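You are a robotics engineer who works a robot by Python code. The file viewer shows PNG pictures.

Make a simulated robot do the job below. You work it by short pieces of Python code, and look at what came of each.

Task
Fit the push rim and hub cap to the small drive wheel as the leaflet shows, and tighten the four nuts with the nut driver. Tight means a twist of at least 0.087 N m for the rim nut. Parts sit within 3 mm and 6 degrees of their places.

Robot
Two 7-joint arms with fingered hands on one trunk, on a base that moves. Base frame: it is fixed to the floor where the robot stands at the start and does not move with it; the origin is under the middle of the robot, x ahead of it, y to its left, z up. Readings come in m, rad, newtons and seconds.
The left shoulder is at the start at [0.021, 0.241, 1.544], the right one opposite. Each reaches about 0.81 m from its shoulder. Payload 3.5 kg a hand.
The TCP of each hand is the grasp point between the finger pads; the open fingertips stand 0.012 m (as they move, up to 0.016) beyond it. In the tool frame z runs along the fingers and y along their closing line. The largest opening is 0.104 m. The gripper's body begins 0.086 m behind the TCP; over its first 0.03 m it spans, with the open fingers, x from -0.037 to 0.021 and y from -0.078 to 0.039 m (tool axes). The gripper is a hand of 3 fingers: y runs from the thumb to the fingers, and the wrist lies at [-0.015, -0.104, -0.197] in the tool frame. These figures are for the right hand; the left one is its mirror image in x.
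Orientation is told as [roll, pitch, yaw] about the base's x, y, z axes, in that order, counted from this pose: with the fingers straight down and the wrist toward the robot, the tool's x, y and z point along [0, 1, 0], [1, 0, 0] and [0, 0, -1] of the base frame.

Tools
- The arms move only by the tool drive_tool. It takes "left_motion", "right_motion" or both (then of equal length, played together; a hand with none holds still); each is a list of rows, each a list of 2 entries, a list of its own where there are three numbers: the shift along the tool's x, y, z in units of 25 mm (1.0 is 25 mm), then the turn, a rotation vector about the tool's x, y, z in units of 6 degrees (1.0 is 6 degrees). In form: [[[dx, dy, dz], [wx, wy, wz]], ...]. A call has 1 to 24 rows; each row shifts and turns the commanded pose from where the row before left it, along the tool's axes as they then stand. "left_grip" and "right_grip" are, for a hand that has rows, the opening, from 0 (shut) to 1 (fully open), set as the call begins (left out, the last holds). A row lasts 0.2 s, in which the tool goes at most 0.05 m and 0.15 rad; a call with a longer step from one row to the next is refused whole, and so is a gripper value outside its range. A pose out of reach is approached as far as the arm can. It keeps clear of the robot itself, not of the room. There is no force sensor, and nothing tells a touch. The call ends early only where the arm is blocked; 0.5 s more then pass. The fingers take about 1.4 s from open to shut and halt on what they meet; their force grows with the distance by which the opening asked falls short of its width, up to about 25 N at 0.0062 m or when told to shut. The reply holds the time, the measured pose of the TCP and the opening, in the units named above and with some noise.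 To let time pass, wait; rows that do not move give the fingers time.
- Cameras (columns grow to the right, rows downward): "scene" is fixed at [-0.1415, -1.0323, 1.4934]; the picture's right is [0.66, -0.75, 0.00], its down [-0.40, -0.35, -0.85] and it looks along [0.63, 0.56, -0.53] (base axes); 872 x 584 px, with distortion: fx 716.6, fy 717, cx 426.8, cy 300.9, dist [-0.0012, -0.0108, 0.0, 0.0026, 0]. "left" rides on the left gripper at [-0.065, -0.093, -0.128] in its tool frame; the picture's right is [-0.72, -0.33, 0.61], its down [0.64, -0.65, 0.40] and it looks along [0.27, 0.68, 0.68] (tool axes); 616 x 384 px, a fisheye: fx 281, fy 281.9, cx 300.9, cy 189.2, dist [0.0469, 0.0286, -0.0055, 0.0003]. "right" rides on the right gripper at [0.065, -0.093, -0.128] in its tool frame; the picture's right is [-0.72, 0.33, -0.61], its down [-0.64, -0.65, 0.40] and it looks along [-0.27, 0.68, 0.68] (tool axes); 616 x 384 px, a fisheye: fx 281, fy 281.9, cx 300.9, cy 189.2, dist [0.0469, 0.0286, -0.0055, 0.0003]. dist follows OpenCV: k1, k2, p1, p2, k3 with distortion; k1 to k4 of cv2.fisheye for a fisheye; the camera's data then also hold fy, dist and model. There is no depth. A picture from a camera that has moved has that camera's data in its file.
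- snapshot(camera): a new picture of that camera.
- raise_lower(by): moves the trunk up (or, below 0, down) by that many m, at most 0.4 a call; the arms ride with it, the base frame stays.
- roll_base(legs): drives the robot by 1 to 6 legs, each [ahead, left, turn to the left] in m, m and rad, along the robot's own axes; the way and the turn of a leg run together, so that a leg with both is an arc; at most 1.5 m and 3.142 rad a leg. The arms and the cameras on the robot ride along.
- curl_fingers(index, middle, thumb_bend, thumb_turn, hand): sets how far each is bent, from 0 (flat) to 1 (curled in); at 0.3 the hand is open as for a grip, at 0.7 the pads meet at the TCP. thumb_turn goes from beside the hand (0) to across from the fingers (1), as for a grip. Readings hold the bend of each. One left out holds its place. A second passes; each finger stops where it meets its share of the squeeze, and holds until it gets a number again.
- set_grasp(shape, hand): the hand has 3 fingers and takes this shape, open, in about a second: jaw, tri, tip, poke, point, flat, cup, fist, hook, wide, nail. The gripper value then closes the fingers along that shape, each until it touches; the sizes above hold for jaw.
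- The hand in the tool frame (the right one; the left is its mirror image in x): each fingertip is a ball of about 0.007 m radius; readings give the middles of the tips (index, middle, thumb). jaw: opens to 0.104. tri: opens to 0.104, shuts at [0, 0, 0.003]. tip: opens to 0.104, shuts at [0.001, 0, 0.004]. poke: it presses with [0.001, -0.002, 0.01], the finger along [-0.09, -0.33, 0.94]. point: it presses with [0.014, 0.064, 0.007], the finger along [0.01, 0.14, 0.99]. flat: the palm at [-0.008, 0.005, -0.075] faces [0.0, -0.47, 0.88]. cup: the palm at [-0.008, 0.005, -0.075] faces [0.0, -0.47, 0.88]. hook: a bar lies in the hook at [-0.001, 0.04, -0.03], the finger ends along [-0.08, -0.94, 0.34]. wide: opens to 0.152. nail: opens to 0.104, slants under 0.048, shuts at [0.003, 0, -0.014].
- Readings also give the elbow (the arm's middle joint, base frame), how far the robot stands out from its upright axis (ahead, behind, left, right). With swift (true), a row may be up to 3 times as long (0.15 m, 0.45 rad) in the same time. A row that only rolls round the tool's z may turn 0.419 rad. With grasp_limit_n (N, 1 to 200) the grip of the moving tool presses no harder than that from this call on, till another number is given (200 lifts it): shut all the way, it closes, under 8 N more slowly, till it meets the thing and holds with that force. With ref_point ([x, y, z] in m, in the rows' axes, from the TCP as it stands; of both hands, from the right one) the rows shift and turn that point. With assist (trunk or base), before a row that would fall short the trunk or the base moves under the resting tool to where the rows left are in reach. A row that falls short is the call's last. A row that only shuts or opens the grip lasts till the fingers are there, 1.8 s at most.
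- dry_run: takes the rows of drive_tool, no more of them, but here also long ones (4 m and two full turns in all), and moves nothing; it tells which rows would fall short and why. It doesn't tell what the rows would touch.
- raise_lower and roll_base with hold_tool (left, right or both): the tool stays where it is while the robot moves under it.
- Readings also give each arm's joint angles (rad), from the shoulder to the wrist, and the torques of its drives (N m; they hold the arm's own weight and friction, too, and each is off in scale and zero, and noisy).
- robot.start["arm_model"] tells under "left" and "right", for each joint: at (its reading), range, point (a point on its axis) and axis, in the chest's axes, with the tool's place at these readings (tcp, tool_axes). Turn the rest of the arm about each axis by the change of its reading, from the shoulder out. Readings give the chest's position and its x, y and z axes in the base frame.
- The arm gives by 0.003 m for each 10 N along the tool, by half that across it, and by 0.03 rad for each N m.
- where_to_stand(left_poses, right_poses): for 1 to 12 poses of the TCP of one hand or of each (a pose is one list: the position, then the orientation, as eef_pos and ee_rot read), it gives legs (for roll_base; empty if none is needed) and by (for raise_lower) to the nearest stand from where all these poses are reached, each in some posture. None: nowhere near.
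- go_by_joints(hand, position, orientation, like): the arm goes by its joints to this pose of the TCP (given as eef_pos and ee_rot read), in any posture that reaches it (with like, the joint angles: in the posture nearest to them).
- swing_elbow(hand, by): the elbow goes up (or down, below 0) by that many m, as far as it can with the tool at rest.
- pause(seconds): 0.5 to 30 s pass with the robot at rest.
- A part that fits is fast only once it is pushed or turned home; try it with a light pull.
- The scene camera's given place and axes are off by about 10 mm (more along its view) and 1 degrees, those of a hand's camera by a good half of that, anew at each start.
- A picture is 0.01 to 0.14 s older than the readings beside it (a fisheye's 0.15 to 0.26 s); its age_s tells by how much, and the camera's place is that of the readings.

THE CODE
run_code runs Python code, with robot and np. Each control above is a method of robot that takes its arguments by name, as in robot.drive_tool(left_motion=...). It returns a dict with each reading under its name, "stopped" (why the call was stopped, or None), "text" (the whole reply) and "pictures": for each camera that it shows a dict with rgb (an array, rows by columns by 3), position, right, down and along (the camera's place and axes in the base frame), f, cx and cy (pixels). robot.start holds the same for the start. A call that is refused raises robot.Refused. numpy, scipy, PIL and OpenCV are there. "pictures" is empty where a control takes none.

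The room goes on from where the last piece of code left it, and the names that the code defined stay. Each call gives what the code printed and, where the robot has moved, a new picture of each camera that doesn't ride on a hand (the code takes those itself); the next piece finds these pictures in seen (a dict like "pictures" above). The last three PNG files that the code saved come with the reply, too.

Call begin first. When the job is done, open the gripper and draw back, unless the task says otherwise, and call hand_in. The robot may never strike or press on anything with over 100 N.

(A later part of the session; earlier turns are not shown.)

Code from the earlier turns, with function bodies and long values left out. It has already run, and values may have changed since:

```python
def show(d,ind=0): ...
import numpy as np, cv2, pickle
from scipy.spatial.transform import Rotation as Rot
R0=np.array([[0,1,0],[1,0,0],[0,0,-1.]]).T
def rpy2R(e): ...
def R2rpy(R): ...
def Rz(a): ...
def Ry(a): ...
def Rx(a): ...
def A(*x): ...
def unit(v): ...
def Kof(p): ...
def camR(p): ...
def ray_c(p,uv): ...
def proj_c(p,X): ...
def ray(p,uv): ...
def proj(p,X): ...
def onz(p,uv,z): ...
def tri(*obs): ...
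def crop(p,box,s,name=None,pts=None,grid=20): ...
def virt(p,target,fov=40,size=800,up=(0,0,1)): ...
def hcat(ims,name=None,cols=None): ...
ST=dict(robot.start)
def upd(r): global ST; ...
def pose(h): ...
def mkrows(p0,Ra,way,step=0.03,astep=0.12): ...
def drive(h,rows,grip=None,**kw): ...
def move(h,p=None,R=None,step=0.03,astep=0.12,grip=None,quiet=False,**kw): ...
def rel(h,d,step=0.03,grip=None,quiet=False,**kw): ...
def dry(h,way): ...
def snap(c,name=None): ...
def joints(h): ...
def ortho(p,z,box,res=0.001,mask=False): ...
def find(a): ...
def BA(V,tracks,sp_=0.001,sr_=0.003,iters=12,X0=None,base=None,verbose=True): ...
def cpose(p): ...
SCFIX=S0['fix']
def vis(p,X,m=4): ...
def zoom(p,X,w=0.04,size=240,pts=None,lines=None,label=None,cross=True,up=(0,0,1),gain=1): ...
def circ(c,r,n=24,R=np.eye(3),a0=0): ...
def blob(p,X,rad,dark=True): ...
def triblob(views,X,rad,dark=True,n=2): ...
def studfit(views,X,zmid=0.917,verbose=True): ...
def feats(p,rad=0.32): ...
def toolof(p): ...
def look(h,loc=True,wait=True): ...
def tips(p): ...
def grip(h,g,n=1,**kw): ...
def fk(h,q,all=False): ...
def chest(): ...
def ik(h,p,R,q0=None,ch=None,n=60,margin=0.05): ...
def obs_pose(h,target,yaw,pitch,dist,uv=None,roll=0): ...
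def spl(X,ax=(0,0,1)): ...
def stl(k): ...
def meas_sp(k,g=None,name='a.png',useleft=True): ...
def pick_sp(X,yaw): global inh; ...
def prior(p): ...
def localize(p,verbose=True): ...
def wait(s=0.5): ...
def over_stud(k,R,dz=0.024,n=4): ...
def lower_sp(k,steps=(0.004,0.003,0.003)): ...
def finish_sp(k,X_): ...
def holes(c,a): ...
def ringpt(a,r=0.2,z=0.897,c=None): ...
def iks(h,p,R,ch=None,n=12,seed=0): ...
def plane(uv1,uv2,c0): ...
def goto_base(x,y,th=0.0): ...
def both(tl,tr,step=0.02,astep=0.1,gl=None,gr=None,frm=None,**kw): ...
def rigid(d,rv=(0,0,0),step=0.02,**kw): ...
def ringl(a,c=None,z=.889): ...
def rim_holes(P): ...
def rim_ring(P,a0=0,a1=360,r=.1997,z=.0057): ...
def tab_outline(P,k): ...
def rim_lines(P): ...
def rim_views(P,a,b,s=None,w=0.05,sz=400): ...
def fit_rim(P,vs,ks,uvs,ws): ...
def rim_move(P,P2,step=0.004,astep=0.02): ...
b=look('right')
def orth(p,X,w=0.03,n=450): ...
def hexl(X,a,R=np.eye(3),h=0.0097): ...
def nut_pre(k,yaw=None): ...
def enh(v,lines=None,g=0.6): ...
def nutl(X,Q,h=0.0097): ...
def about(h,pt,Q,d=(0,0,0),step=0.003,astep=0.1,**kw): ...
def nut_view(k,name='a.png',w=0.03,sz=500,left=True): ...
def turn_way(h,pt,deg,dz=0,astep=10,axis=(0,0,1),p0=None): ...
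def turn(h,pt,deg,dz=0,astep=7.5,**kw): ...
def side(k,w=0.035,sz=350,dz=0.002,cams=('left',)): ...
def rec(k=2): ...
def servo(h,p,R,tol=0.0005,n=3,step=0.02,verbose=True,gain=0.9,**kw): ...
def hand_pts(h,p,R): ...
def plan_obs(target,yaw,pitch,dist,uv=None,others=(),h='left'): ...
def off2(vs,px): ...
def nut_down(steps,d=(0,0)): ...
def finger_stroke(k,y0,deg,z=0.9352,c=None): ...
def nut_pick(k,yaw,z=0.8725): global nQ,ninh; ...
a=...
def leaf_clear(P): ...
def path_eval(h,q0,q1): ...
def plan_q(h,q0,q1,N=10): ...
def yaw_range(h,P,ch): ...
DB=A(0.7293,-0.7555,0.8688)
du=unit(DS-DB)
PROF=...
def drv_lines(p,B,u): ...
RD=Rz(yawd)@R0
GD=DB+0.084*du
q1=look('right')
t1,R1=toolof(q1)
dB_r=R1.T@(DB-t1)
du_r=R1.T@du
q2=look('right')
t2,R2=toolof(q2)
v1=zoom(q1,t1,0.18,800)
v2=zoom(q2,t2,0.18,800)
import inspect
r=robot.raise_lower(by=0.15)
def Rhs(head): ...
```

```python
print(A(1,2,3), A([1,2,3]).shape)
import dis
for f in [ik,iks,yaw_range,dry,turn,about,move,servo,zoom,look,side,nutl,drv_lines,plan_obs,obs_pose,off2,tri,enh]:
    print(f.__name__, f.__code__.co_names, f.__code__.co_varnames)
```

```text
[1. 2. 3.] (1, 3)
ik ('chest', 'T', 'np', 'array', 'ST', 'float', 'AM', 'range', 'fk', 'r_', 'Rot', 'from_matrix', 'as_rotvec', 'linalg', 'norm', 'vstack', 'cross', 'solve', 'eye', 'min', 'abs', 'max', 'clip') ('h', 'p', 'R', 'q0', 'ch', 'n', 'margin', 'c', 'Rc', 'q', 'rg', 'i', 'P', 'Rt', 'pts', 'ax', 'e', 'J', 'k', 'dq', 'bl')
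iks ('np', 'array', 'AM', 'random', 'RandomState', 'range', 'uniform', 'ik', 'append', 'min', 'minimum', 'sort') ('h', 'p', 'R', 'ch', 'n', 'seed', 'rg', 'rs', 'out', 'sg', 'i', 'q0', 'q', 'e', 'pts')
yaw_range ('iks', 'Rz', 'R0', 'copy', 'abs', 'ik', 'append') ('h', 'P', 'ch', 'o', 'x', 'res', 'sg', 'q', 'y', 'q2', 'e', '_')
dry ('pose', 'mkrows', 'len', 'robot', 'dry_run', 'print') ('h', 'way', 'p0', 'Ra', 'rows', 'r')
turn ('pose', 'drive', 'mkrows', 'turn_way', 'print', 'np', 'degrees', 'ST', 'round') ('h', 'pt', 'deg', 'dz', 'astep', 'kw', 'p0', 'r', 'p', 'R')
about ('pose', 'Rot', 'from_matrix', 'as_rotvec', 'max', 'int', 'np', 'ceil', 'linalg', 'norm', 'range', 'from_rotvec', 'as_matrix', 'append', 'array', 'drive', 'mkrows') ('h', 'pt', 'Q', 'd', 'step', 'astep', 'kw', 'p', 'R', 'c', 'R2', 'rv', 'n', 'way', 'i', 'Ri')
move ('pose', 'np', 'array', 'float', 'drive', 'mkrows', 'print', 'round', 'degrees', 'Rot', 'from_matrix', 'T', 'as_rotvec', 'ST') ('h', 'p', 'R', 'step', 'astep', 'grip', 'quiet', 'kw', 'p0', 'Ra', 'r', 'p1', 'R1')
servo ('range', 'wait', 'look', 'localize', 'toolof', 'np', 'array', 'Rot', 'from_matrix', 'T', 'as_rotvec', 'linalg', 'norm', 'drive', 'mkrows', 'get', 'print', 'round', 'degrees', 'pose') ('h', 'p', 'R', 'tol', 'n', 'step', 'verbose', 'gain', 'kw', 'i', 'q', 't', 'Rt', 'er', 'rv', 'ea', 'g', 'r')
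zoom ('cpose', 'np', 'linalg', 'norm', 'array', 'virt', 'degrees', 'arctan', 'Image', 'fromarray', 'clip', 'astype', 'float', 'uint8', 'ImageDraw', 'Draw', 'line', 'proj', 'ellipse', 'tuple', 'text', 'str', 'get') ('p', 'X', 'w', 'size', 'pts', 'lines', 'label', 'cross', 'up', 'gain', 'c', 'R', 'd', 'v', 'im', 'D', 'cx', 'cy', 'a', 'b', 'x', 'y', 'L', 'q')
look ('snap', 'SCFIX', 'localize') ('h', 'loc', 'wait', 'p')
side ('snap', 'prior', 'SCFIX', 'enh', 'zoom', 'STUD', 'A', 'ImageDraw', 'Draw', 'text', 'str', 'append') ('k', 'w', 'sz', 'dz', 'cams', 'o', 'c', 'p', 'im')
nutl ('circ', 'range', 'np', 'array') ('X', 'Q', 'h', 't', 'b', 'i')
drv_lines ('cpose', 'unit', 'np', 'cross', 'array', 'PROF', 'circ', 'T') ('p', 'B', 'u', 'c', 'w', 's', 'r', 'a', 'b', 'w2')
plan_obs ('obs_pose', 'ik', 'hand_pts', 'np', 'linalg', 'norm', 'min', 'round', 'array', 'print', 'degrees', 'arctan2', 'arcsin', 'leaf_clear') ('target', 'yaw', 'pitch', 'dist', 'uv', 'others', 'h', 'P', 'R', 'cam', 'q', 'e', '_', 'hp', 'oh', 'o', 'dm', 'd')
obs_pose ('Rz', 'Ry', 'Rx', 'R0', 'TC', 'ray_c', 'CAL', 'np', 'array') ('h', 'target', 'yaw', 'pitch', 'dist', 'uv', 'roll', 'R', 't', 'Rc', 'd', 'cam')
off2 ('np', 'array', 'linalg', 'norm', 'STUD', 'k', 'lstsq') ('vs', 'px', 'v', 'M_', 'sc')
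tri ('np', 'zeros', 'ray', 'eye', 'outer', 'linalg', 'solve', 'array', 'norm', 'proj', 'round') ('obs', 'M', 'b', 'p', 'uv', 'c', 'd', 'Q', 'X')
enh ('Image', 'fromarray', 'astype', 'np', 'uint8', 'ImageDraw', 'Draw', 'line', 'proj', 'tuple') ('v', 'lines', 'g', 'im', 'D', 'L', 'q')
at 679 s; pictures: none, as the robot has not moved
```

```python
def Rhs(head):
    z=A(np.cos(np.radians(head)),np.sin(np.radians(head)),0); x=A(0,0,1.); y=np.cross(z,x)
    return np.c_[x,y,z]
for P in [(0.62,-0.70,1.13),(0.60,-0.55,1.13),(0.58,-0.45,1.15)]:
    for hd in (45,60,75,90):
        res=ik('right',A(*P),Rhs(hd))
        print(P,hd,np.round(res[0],2),np.round(res[1],4), np.round(res[2][3],3))
dry('right',[(A(0.62,-0.70,1.13),Rhs(60))])
```

```text
(0.62, -0.7, 1.13) 45 [-0.11  0.08  0.24  1.58  1.88 -0.39 -0.23] 0.0 [ 0.14  -0.697  1.167]
(0.62, -0.7, 1.13) 60 [ 0.02  0.13  0.35  1.42  1.8  -0.77 -0.14] 0.0 [ 0.176 -0.718  1.171]
(0.62, -0.7, 1.13) 75 [ 0.18  0.24  0.36  1.17  1.82 -1.09 -0.18] 0.0 [ 0.223 -0.749  1.187]
(0.62, -0.7, 1.13) 90 [ 0.43  0.35  0.29  0.76  1.82 -1.39 -0.3 ] 0.0 [ 0.287 -0.777  1.223]
(0.6, -0.55, 1.13) 45 [-0.18  0.04 -0.21  1.68  0.76  0.11  0.82] 0.0001 [ 0.118 -0.675  1.167]
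(0.6, -0.55, 1.13) 60 [-0.12  0.05 -0.05  1.62  1.83 -0.36 -0.23] 0.0 [ 0.136 -0.682  1.166]
(0.6, -0.55, 1.13) 75 [ 0.01  0.02  0.13  1.49  1.67 -0.8  -0.12] 0.0001 [ 0.175 -0.677  1.167]
(0.6, -0.55, 1.13) 90 [ 0.18  0.09  0.16  1.26  1.69 -1.1  -0.14] 0.0001 [ 0.227 -0.698  1.178]
(0.58, -0.45, 1.15) 45 [-0.26 -0.28 -0.23  1.7   0.26  0.09  0.98] 0.0 [ 0.098 -0.577  1.183]
(0.58, -0.45, 1.15) 60 [-0.12  0.08 -0.4   1.71  0.97  0.01  0.63] 0.0 [ 0.136 -0.679  1.166]
(0.58, -0.45, 1.15) 75 [-0.06 -0.03 -0.14  1.63  1.55 -0.52 -0.01] 0.0 [ 0.153 -0.655  1.166]
(0.58, -0.45, 1.15) 90 [ 0.08 -0.06  0.    1.47  1.53 -0.92 -0.03] 0.0 [ 0.198 -0.65   1.17 ]
every row is in reach
right fingertips at the last pose, as now bent (base frame): [[0.634, -0.704, 1.139], [0.634, -0.704, 1.121], [0.603, -0.687, 1.13]]
at 679 s; pictures: scene
```

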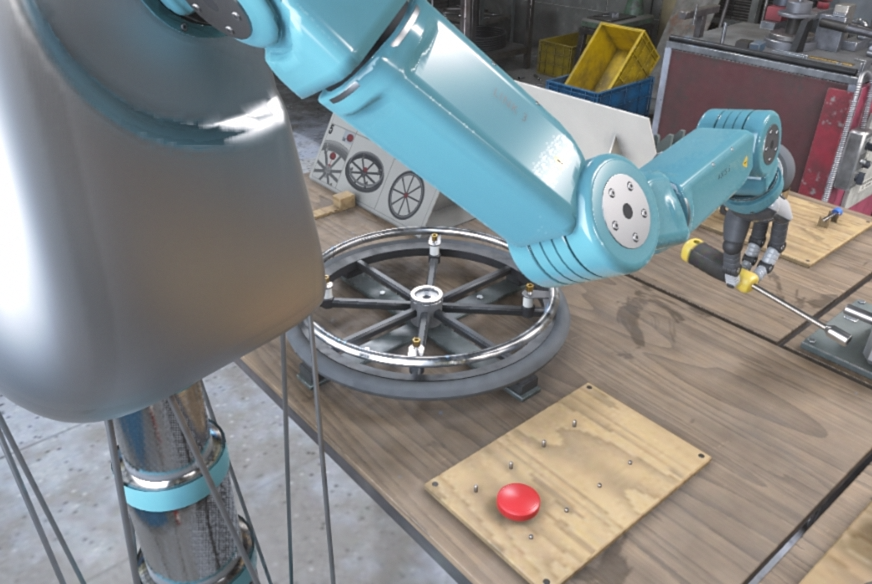

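```python
move('right',A(0.62,-0.70,1.13),Rhs(55),step=0.015,astep=0.09)
wait(0.6)
pr=prior(snap('right')); ps=look('scene',loc=False)
t,R=pose('right')
B=t+R@dB_r; u=R@du_r
print(B,u,ST['right_finger_gap'],ST['right_fingertips'])
a=zoom(pr,B+u*0.12,w=0.3,size=600,lines=drv_lines(pr,B,u))['im']; b=zoom(ps,B+u*0.12,w=0.3,size=600,lines=drv_lines(ps,B,u))['im']
hcat([a,b],'a.png')
```

```text
right at [ 0.6173 -0.7     1.1312] err mm [-2.7  0.   1.2] deg [-0.14  0.38 -0.01] gap 0.0193
[ 0.6186 -0.6999  1.2154] [ 0.0142  0.0269 -0.9995] 0.0193 [[0.0092, 0.0146, 0.0045], [-0.0096, 0.0163, 0.004], [0.0001, -0.0204, 0.0025]]
Traceback (most recent call last):
  File "code109", line 7, in <module>
    a=zoom(pr,B+u*0.12,w=0.3,size=600,lines=drv_lines(pr,B,u))['im']; b=zoom(ps,B+u*0.12,w=0.3,size=600,lines=drv_lines(ps,B,u))['im']
                                            ~~~~~~~~~^^^^^^^^
  File "code103", line 5, in drv_lines
    c=cpose(p)[0]; w=unit(np.cross(u,B+0.1*u-c)); a=np.array([B+s*u+r*w for s,r in PROF]); b=np.array([B+s*u-r*w for s,r in PROF])
      ~~~~~^^^
  File "code13", line 4, in cpose
    if 'fix' in p: return p['fix']
       ^^^^^^^^^^
ValueError: The truth value of an array with more than one element is ambiguous. Use a.any() or a.all()
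at 684 s; pictures: scene
```

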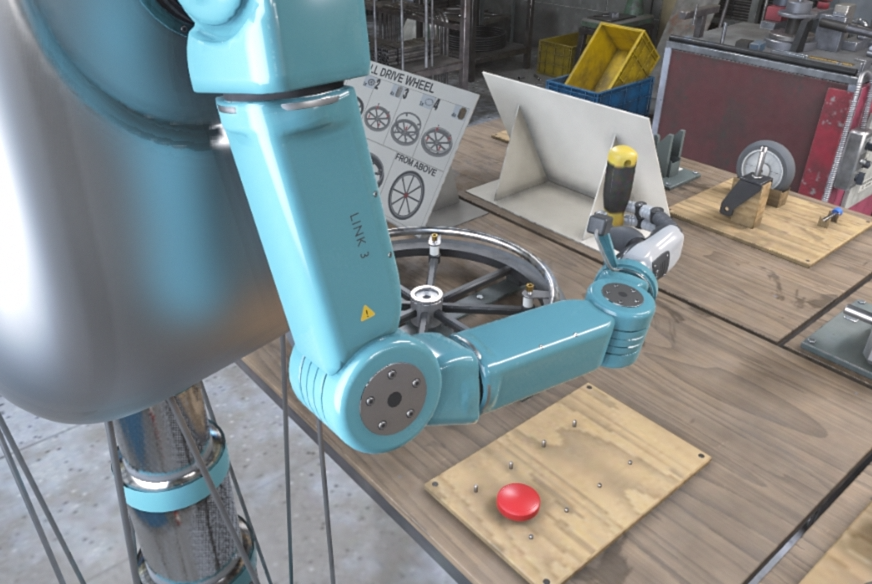

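```python
def shot(c):
    p=snap(c)
    if c=='scene': p['fix']=SCFIX
    else:
        f=prior(p)
        if 'fix' not in p: p['fix']=f
    return p
pr=shot('right'); ps=shot('scene'); pl=shot('left')
print(pr.keys())
from PIL import Image, ImageDraw
a=zoom(pr,B+u*0.12,w=0.3,size=600,lines=drv_lines(pr,B,u))['im']; b=zoom(ps,B+u*0.12,w=0.3,size=600,lines=drv_lines(ps,B,u))['im']
hcat([a,b],'a.png')
hcat([Image.fromarray(pr['rgb']),Image.fromarray(pl['rgb'])],'b.png')
```

```text
dict_keys(['position', 'right', 'down', 'along', 'f', 'cx', 'cy', 'fy', 'dist', 'model', 'age_s', 'rgb', 'cam', 'st', 'id', 'fix'])
at 684 s; pictures: a.png, b.png
```

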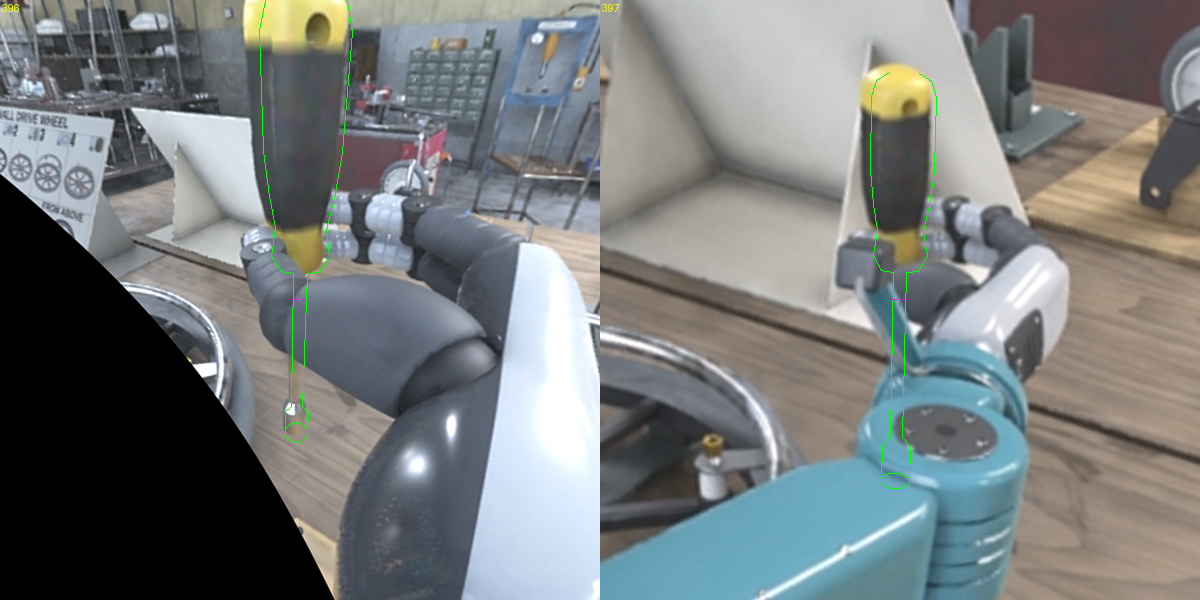

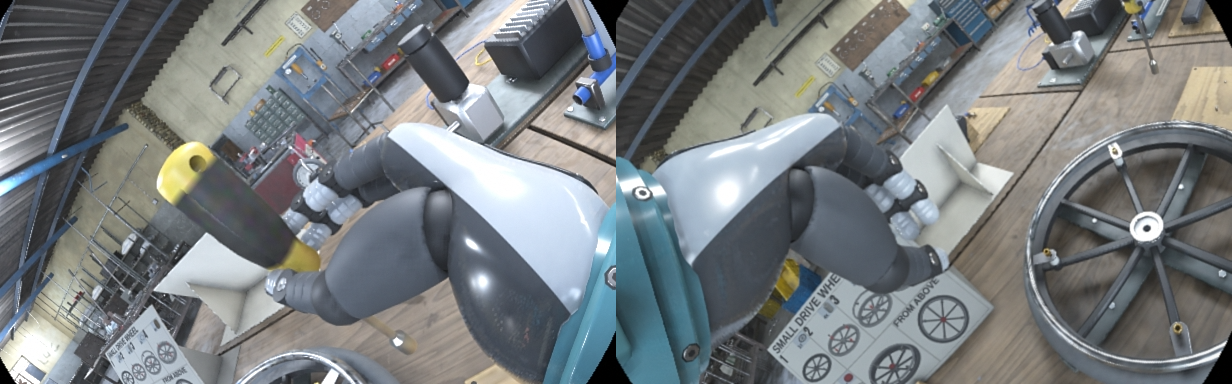

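```python
dry('right',[(A(0.60,-0.58,1.13),Rhs(60))])
for yw in (-60,-45,-30):
    Rl=Rz(yw)@R0
    res=ik('left',A(0.60,-0.58,1.175),Rl); print(yw,np.round(res[0],2),round(res[1],4),np.round(res[2][3],3))
    res=ik('left',A(0.60,-0.58,1.26),Rl); print(yw,np.round(res[0],2),round(res[1],4),np.round(res[2][3],3))
    res=ik('left',A(0.58,-0.48,1.24),Rl); print(yw,np.round(res[0],2),round(res[1],4),np.round(res[2][3],3))
joints('left')
```

```text
every row is in reach
right fingertips at the last pose, as now bent (base frame): [[0.616, -0.583, 1.138], [0.617, -0.583, 1.12], [0.585, -0.566, 1.129]]
-60 [ 1.18 -0.09 -1.29  1.14  1.01 -1.03  0.11] 0.0002 [ 0.422 -0.239  1.357]
-60 [ 1.33 -0.09 -1.22  1.21  1.1  -1.18  0.16] 0.0002 [ 0.436 -0.238  1.4  ]
-60 [ 1.24  0.26 -1.22  1.61  1.12 -1.19  0.21] 0.0 [ 0.429 -0.133  1.375]
-45 [ 1.14 -0.1  -1.26  1.22  0.75 -1.14  0.47] 0.0002 [ 0.416 -0.244  1.345]
-45 [ 1.29 -0.11 -1.2   1.28  0.87 -1.28  0.49] 0.0002 [ 0.432 -0.244  1.391]
-45 [ 1.2   0.23 -1.2   1.69  0.89 -1.32  0.53] 0.0 [ 0.426 -0.141  1.363]
-30 [ 1.1  -0.16 -1.24  1.24  0.54 -1.28  0.76] 0.0 [ 0.409 -0.259  1.336]
-30 [ 1.26 -0.16 -1.19  1.3   0.68 -1.42  0.77] 0.0 [ 0.427 -0.26   1.384]
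-30 [ 1.16  0.18 -1.18  1.73  0.71 -1.48  0.81] 0.0 [ 0.424 -0.158  1.352]
left q [0.852, 1.18, -1.011, 2.1, 0.846, -0.67, 0.529] tq [8.61, 4.57, 6.31, 0.95, -0.21, 0.66, 0.03] elbow [0.2579, 0.0857, 1.387] chest [0.1253, -0.4269, 1.4651] base [0.1198, -0.4273, 0.003]
at 684 s; pictures: scene
```

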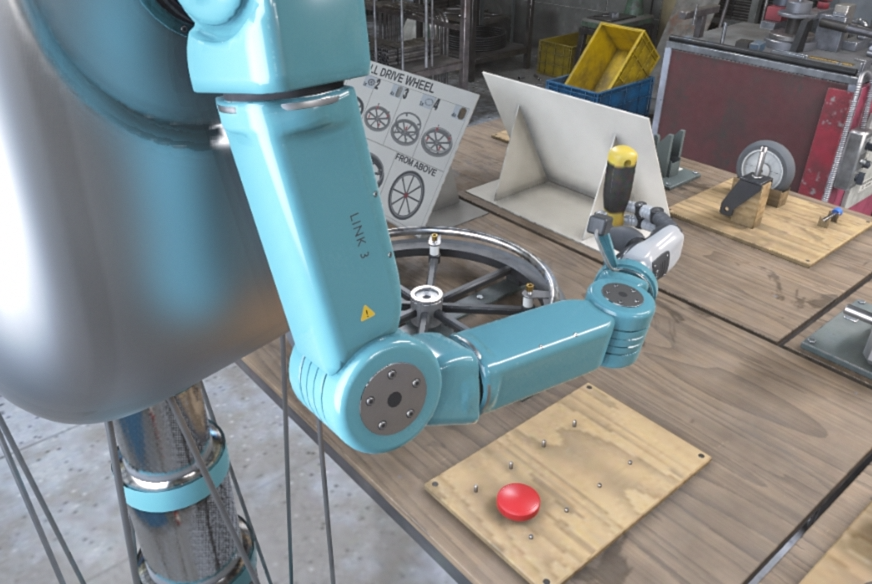

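```python
move('right',A(0.60,-0.52,1.115),Rhs(60),step=0.02,astep=0.09)
for yw,pt in ((-60,-40),(-75,-40),(-60,-25)):
    o=plan_obs(A(0.60,-0.52,1.10),yw,pt,0.30,(490,200))
    print(type(o))
```

```text
right at [ 0.6016 -0.5184  1.1146] err mm [ 1.6  1.6 -0.4] deg [ 0.15 -0.22 -0.08] gap 0.0193
P [ 0.6612 -0.3755  1.2138] cam [ 0.5293 -0.2719  1.2531] az -74.0 el 31.0 ik 0.0 [ 1.59  0.63 -2.16  1.53  1.17  0.38  0.36] leaf 0.357 minz 1.201 other []
<class 'tuple'>
P [ 0.6965 -0.3963  1.2138] cam [ 0.5959 -0.2621  1.2531] az -89.0 el 31.0 ik 0.0 [ 0.99  0.37 -0.93  0.97  2.2  -0.9  -1.4 ] leaf 0.334 minz 1.201 other []
<class 'tuple'>
P [ 0.6775 -0.4038  1.2344] cam [ 0.5534 -0.3136  1.3127] az -77.0 el 45.0 ik 0.0 [ 1.15  0.54 -1.22  1.46  1.52 -0.6  -0.38] leaf 0.367 minz 1.224 other []
<class 'tuple'>
at 686 s; pictures: scene
```

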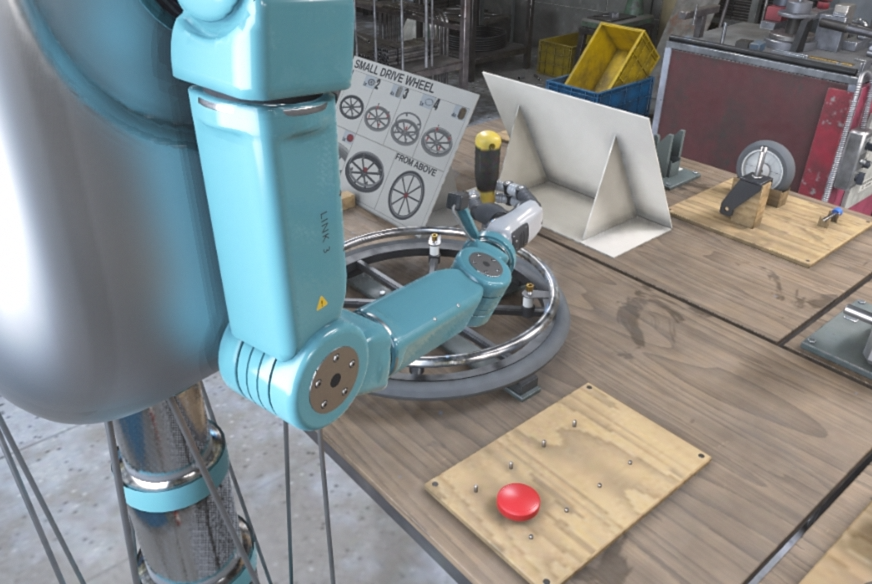

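```python
o=obs_pose('left',A(0.60,-0.52,1.10),-55,-30,0.30,(490,200))
move('left',o[0],o[1],step=0.03,astep=0.1); joints('left')
wait(0.6)
pr=shot('right'); pl=shot('left')
t,R=pose('right'); B=t+R@dB_r; u=R@du_r
va=zoom(pr,B+u*0.10,w=0.3,size=900); vb=zoom(pl,B+u*0.10,w=0.3,size=900)
hcat([enh(va,drv_lines(pr,B,u),0.8),enh(vb,drv_lines(pl,B,u),0.8)],'a.png')
```

```text
left at [ 0.6606 -0.3864  1.2276] err mm [ 0.1  1.7 -0.8] deg [ 0.25 -0.    0.08] gap 0.0162
left q [1.072, 0.665, -1.234, 1.648, 1.29, -0.442, -0.124] tq [12.19, 1.22, 6.75, 1.84, 0.01, 0.89, 0.08] elbow [0.3706, -0.0195, 1.3497] chest [0.1256, -0.4273, 1.4635] base [0.1198, -0.4273, 0.003]
at 689 s; pictures: scene, a.png
```

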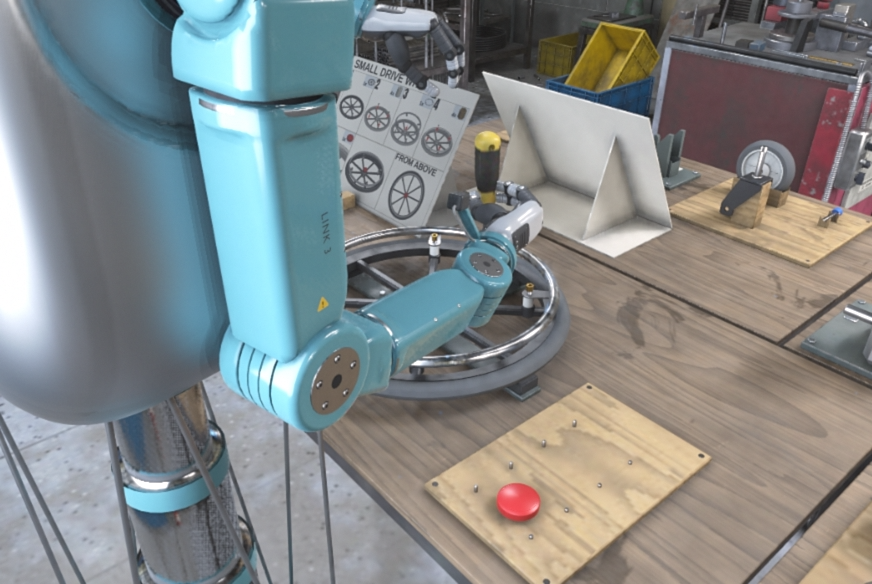

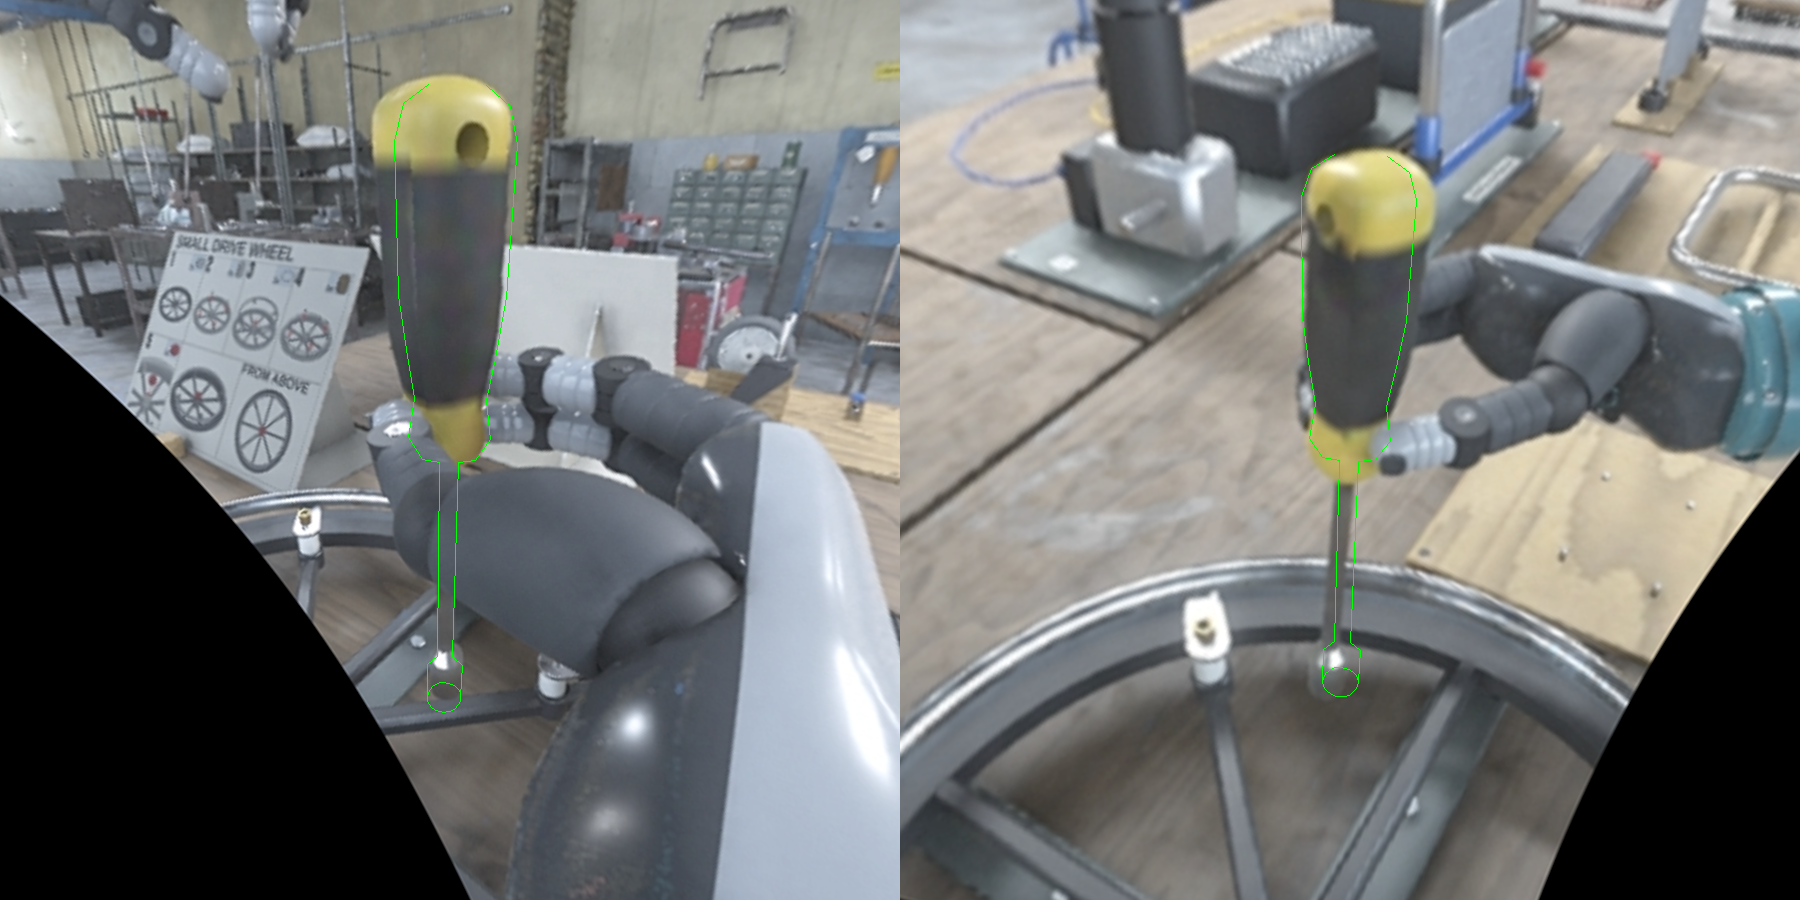

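```python
X1=tri((va,(442,137)),(vb,(472,203))); X2=tri((va,(444,668)),(vb,(435,667)))
print(X1,X2)
X1=X1[0] if isinstance(X1,tuple) else X1; X2=X2[0] if isinstance(X2,tuple) else X2
u2=unit(X2-X1); print(u2,np.linalg.norm(X2-X1))
# widths
for v,a,b,X in((va,(373,137),(512,137),X1),(vb,(408,203),(536,203),X1)):
    c,d1=ray(v,a); c,d2=ray(v,b); print(np.arccos(d1@d2)*np.linalg.norm(X-c))
print(pose('right')[0], toolof(pr)[0] , pose('left')[0], toolof(pl)[0])
```

```text
(array([ 0.5985, -0.5158,  1.1871]), array([1.7, 1.4])) (array([ 0.6095, -0.5087,  0.9846]), array([2.7, 2.9]))
[ 0.0541  0.0349 -0.9979] 0.20284295602226726
Traceback (most recent call last):
  File "code114", line 7, in <module>
    c,d1=ray(v,a); c,d2=ray(v,b); print(np.arccos(d1@d2)*np.linalg.norm(X-c))
                                                  ~~^~~
ValueError: matmul: Input operand 1 has a mismatch in its core dimension 0, with gufunc signature (n?,k),(k,m?)->(n?,m?) (size 1 is different from 3)
at 689 s; pictures: none, as the robot has not moved
```

```python
for v,a,b,X in((va,(373,137),(512,137),X1),(vb,(408,203),(536,203),X1),(va,(380,250),(505,250),X1+u2*0.03),(vb,(408,280),(526,280),X1+u2*0.03)):
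    c,d1=ray(v,a); c,d2=ray(v,b); d1=unit(d1.ravel()); d2=unit(d2.ravel()); print(np.arccos(d1@d2)*np.linalg.norm(X-c))
print(pose('right')[0], toolof(pr)[0] , pose('left')[0], toolof(pl)[0])
Bm=X1-u2*0.012
hcat([enh(va,drv_lines(pr,Bm,u2),0.8).resize((700,700)),enh(vb,drv_lines(pl,Bm,u2),0.8).resize((700,700))],'a.png')
```

```text
0.03396385667288231
0.034207169014298655
0.03392329863633133
0.03393081766702004
[ 0.6021 -0.5183  1.1139] [ 0.6017 -0.5188  1.1141] [ 0.6607 -0.3867  1.2275] [ 0.6622 -0.3863  1.2275]
at 689 s; pictures: a.png
```

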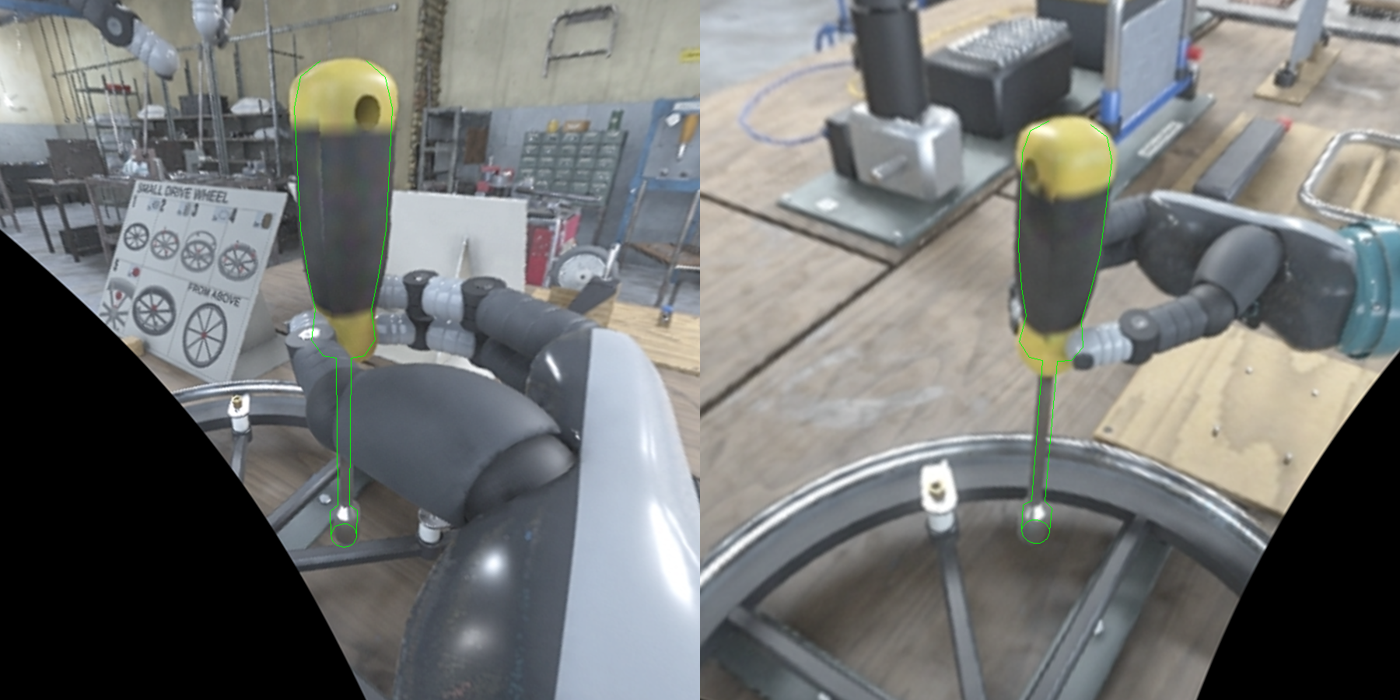

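```python
PROF=[(0.0,0.008),(0.004,0.014),(0.012,0.017),(0.045,0.017),(0.068,0.0142),(0.082,0.0113),(0.096,0.0135),(0.104,0.009),(0.105,0.0033),(0.201,0.0033),(0.206,0.0075),(0.2276,0.0075)]
t,R=toolof(pr)
dB_r=R.T@(Bm-t); du_r=R.T@u2; print(dB_r,du_r)
def align(a,b):
    a=unit(a);b=unit(b); v=np.cross(a,b); s=np.linalg.norm(v)
    return np.eye(3) if s<1e-9 else Rot.from_rotvec(v/s*np.arctan2(s,a@b)).as_matrix()
Q=align(u2,A(0,0,-1))
about('right',A(0,0,0),Q,step=0.003,astep=0.03)
wait(0.4)
t,R=pose('right'); B=t+R@dB_r; u=R@du_r; print(B,u)
RL=Rz(-35)@R0
move('left',A(0.63,-0.44,1.26),Rz(-45)@Ry(-12)@R0,grip=0.62)
move('left',B+A(0,0,0.035),RL,step=0.02)
joints('left')
wait(0.6)
pr=shot('right'); pl=shot('left')
va=zoom(pr,B+u*0.0,w=0.2,size=700); vb=zoom(pl,B+u*0.0,w=0.2,size=700)
hcat([enh(va,drv_lines(pr,B,u),0.8),enh(vb,drv_lines(pl,B,u),0.8)],'a.png')
print(ST['left_fingertips'])
```

```text
[ 0.0849 -0.0044  0.0004] [-0.9981  0.0271  0.0555]
Traceback (most recent call last):
  File "code116", line 9, in <module>
    wait(0.4)
    ~~~~^^^^^
  File "code27", line 30, in wait
    def wait(s=0.5): return upd(robot.pause(seconds=s))
                                ~~~~~~~~~~~^^^^^^^^^^^
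Refused: 0.4 is not a number from 0.5 to 30
at 690 s; pictures: scene
```

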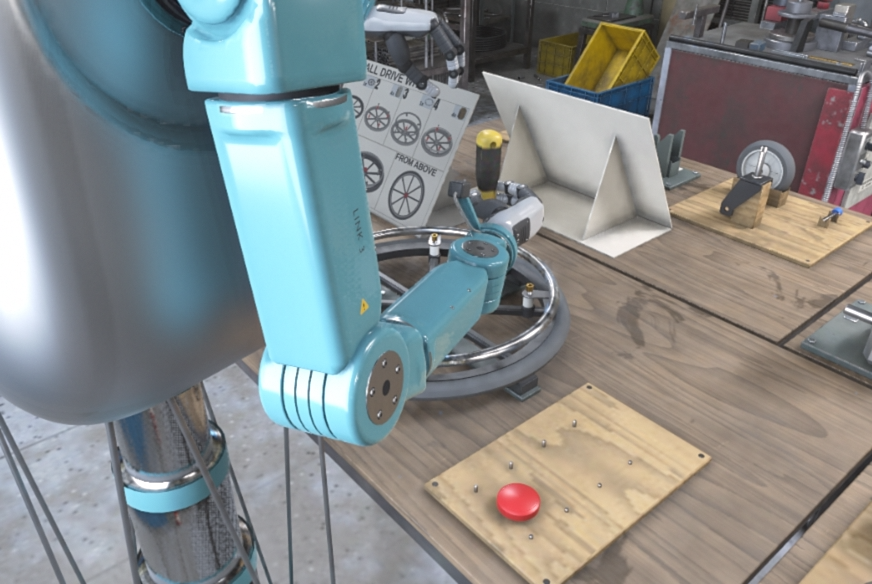

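```python
wait(0.5)
t,R=pose('right'); B=t+R@dB_r; u=R@du_r; print(B,u); joints('right')
RL=Rz(-35)@R0
move('left',A(0.63,-0.44,1.26),Rz(-45)@Ry(-12)@R0,grip=0.62)
move('left',B+A(0,0,0.035),RL,step=0.02)
joints('left')
wait(0.6)
pr=shot('right'); pl=shot('left')
t,R=toolof(pr); B=t+R@dB_r; u=R@du_r; print(B,u)
va=zoom(pr,B+u*0.0,w=0.2,size=700); vb=zoom(pl,B+u*0.0,w=0.2,size=700)
hcat([enh(va,drv_lines(pr,B,u),0.8),enh(vb,drv_lines(pl,B,u),0.8)],'a.png')
print(ST['left_fingertips'],toolof(pl)[0])
```

```text
[ 0.6025 -0.5134  1.1986] [-0.0005 -0.0011 -1.    ]
right q [-0.089, 0.14, -0.243, 1.621, 1.805, -0.15, -0.145] tq [6.23, -0.51, 0.66, 8.16, 0.32, -0.25, -0.03] elbow [0.1449, -0.7007, 1.1623] chest [0.1254, -0.4277, 1.4655] base [0.1198, -0.4273, 0.003]
left at [ 0.6279 -0.4417  1.2572] err mm [-2.1 -1.7 -2.8] deg [-0.39 -0.39  0.02] gap 0.0629
left at [ 0.6047 -0.5148  1.2345] err mm [ 2.2 -1.4  0.9] deg [ 0.13  0.19 -0.24] gap 0.063
left q [1.293, 0.106, -1.318, 1.513, 0.84, -1.281, 0.742] tq [13.68, -1.53, 6.04, 1.38, -0.44, 0.33, 0.05] elbow [0.4375, -0.1797, 1.3847] chest [0.1259, -0.4267, 1.465] base [0.1198, -0.4273, 0.003]
[ 0.6024 -0.5126  1.1989] [ 0.0014 -0.0006 -1.    ]
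[[-0.0088, 0.0385, 0.004], [0.009, 0.038, 0.0048], [0.0002, -0.04, 0.0038]] [ 0.6058 -0.5132  1.2342]
at 693 s; pictures: scene, a.png
```

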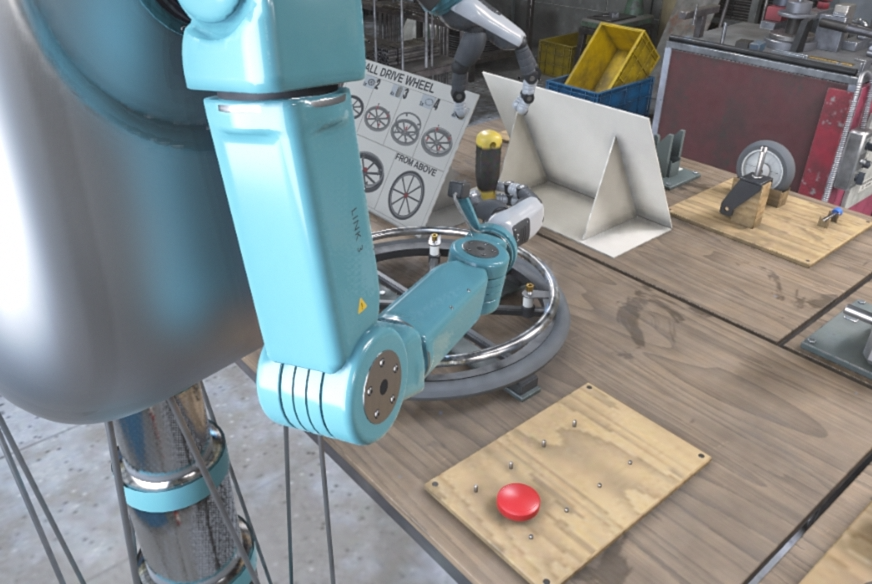

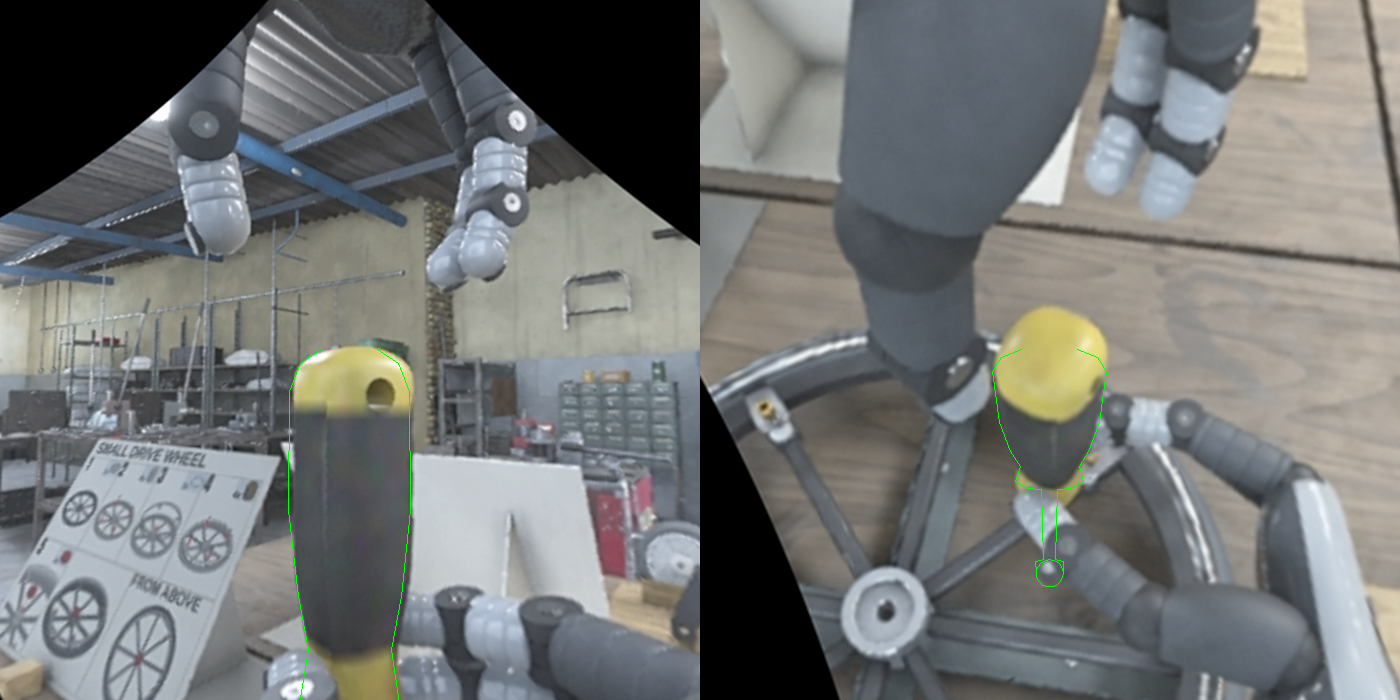

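```python
tl,Rl_=toolof(pl); off=pose('left')[0]-tl   # reading - calibrated
move('left',B+A(0,0,-0.032)+off,RL,step=0.012)
wait(0.6)
pr=shot('right'); pl=shot('left')
t,R=toolof(pr); B=t+R@dB_r; u=R@du_r; tl,Rl_=toolof(pl); print(B,u,tl, Rl_.T@(B-tl))
va=zoom(pr,B+u*0.03,w=0.16,size=700); vb=zoom(pl,B+u*0.03,w=0.16,size=700)
hcat([enh(va,drv_lines(pr,B,u),0.8),enh(vb,drv_lines(pl,B,u),0.8)],'a.png')
```

```text
left at [ 0.6005 -0.5119  1.1681] err mm [-0.3  1.8  0.6] deg [ 0.21 -0.    0.22] gap 0.063
[ 0.6025 -0.5128  1.1989] [ 0.0011 -0.     -1.    ] [ 0.6024 -0.5119  1.1669] [-0.0005  0.0005 -0.032 ]
at 695 s; pictures: scene, a.png
```

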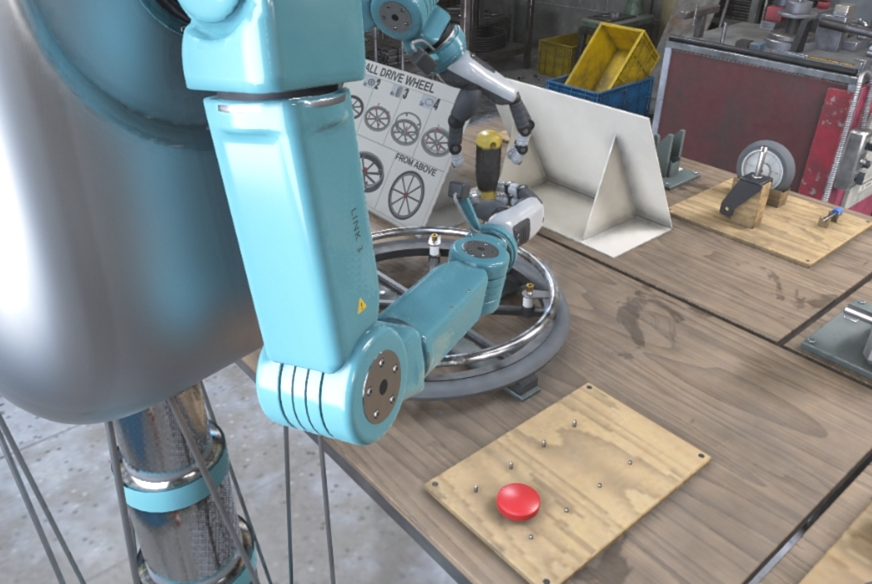

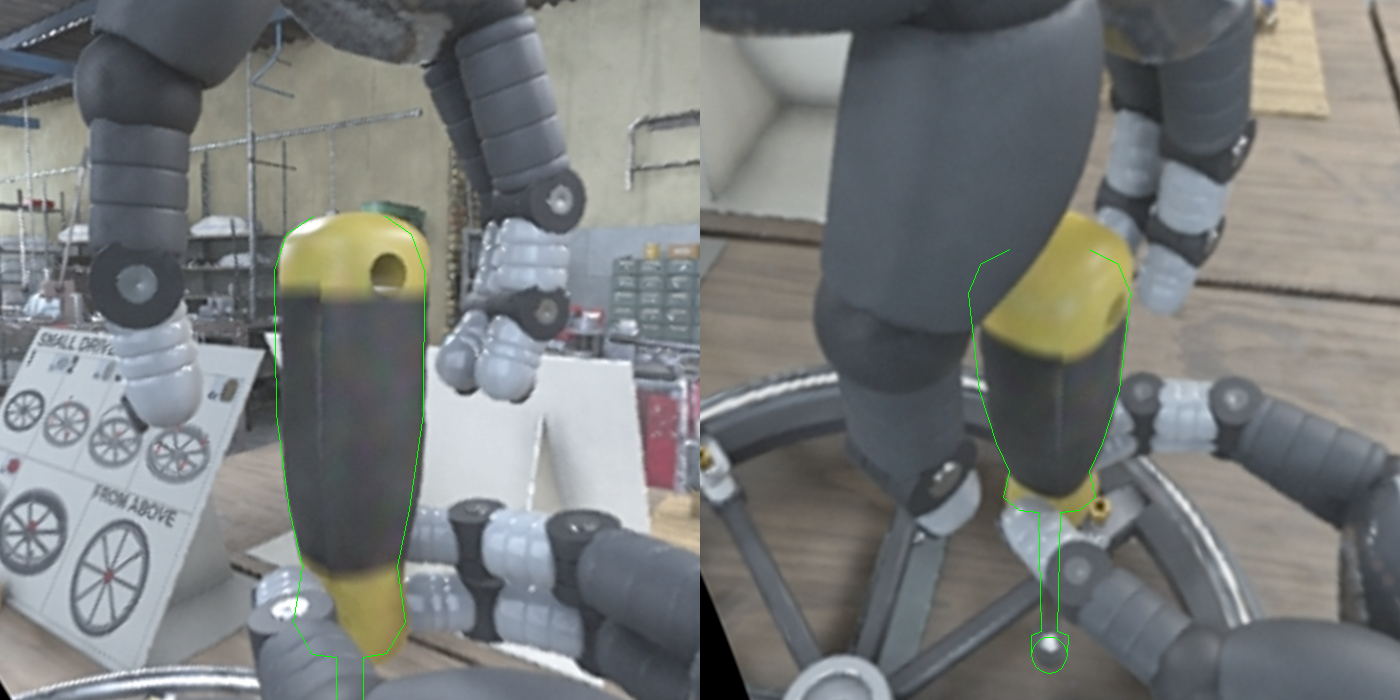

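```python
grip('left',0.0,grasp_limit_n=12)
wait(0.6)
print(ST['left_finger_gap'],ST['left_fingertips'],ST['right_finger_gap'])
pr=shot('right'); pl=shot('left')
va=zoom(pr,B+u*0.03,w=0.16,size=700); vb=zoom(pl,B+u*0.03,w=0.16,size=700)
hcat([enh(va,drv_lines(pr,B,u),0.8),enh(vb,drv_lines(pl,B,u),0.8)],'a.png')
```

```text
left gap 0.026 tips [[-0.0084, 0.0202, 0.0045], [0.0094, 0.0217, 0.0039], [0.0002, -0.0199, 0.0026]] bend [0.6, 0.59, 0.6, 1.0]
0.026 [[-0.0084, 0.0202, 0.0045], [0.0094, 0.0217, 0.0039], [0.0, -0.0205, 0.0028]] 0.0193
at 698 s; pictures: scene, a.png
```

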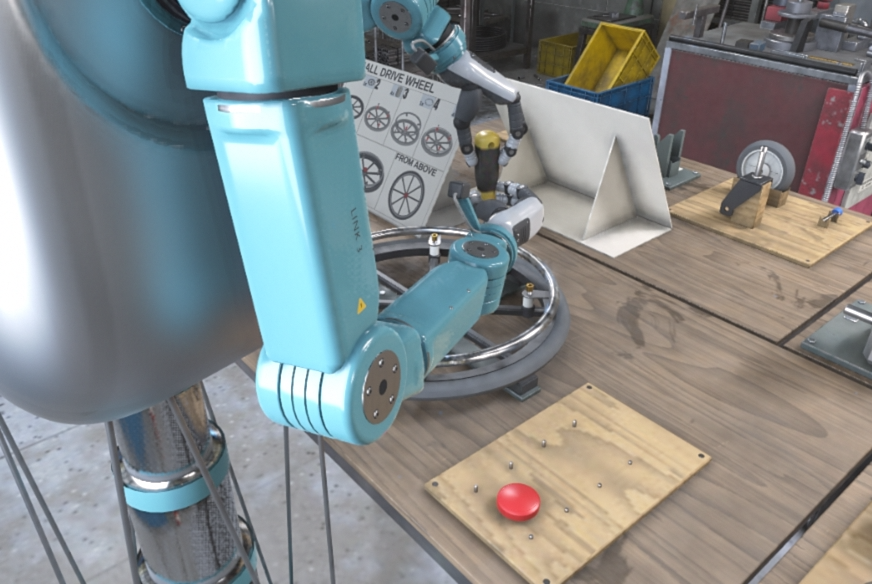

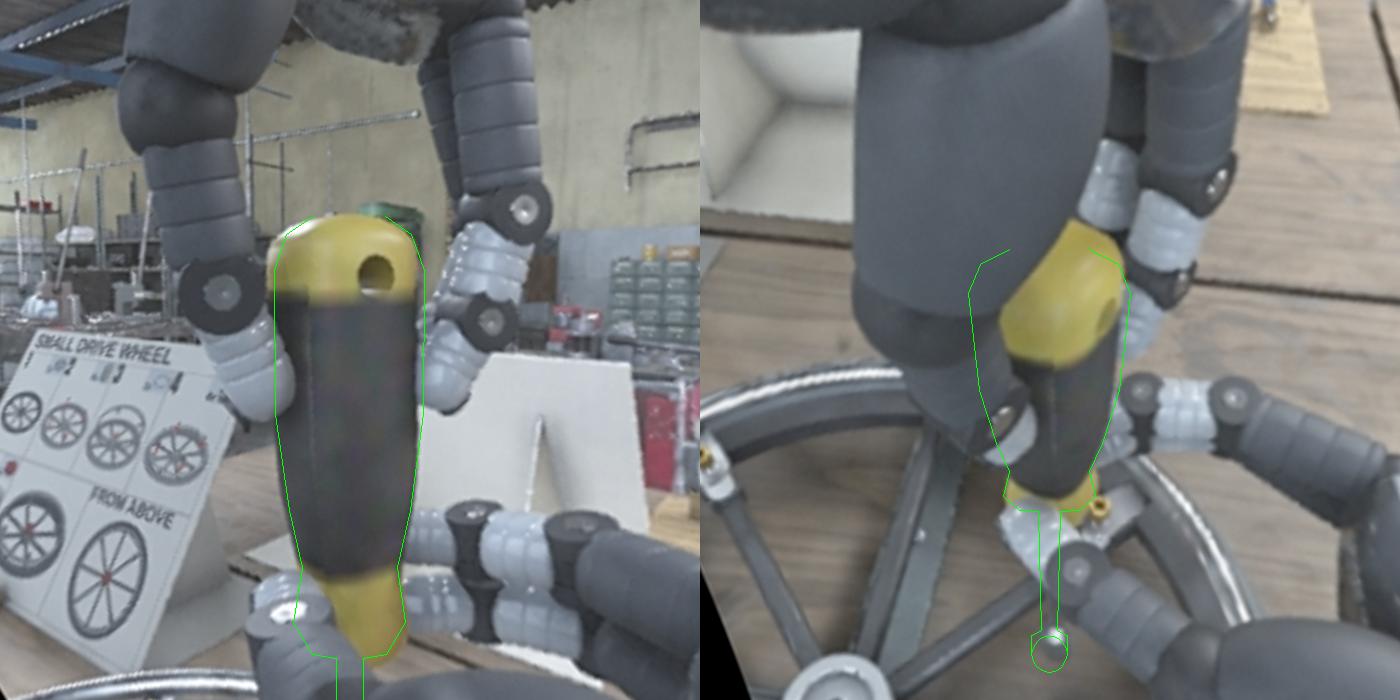

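```python
grip('right',0.30); wait(0.5)
print(ST['left_finger_gap'],ST['left_fingertips'])
grip('right',0.55); wait(0.8)
print(ST['left_finger_gap'],ST['left_fingertips'],ST['right_finger_gap'])
pr=shot('right'); pl=shot('left')
va=zoom(pr,B+u*0.10,w=0.3,size=700); vb=zoom(pl,B+u*0.08,w=0.2,size=700)
hcat([enh(va,drv_lines(pr,B,u),0.8),enh(vb,drv_lines(pl,B,u),0.8)],'a.png')
```

```text
right gap 0.031 tips [[0.0086, 0.0219, 0.0044], [-0.009, 0.0225, 0.0039], [-0.0007, -0.0249, 0.0033]] bend [0.58, 0.58, 0.58, 1.0]
0.0259 [[-0.0093, 0.0194, 0.0042], [0.0094, 0.0217, 0.0039], [0.0, -0.0205, 0.0028]]
right gap 0.0554 tips [[0.0091, 0.0354, 0.0038], [-0.0086, 0.0353, 0.0031], [0.0004, -0.0369, 0.0027]] bend [0.48, 0.48, 0.49, 1.0]
0.0259 [[-0.0093, 0.0194, 0.0042], [0.0094, 0.0217, 0.0039], [0.0, -0.0205, 0.0028]] 0.0554
at 702 s; pictures: scene, a.png
```

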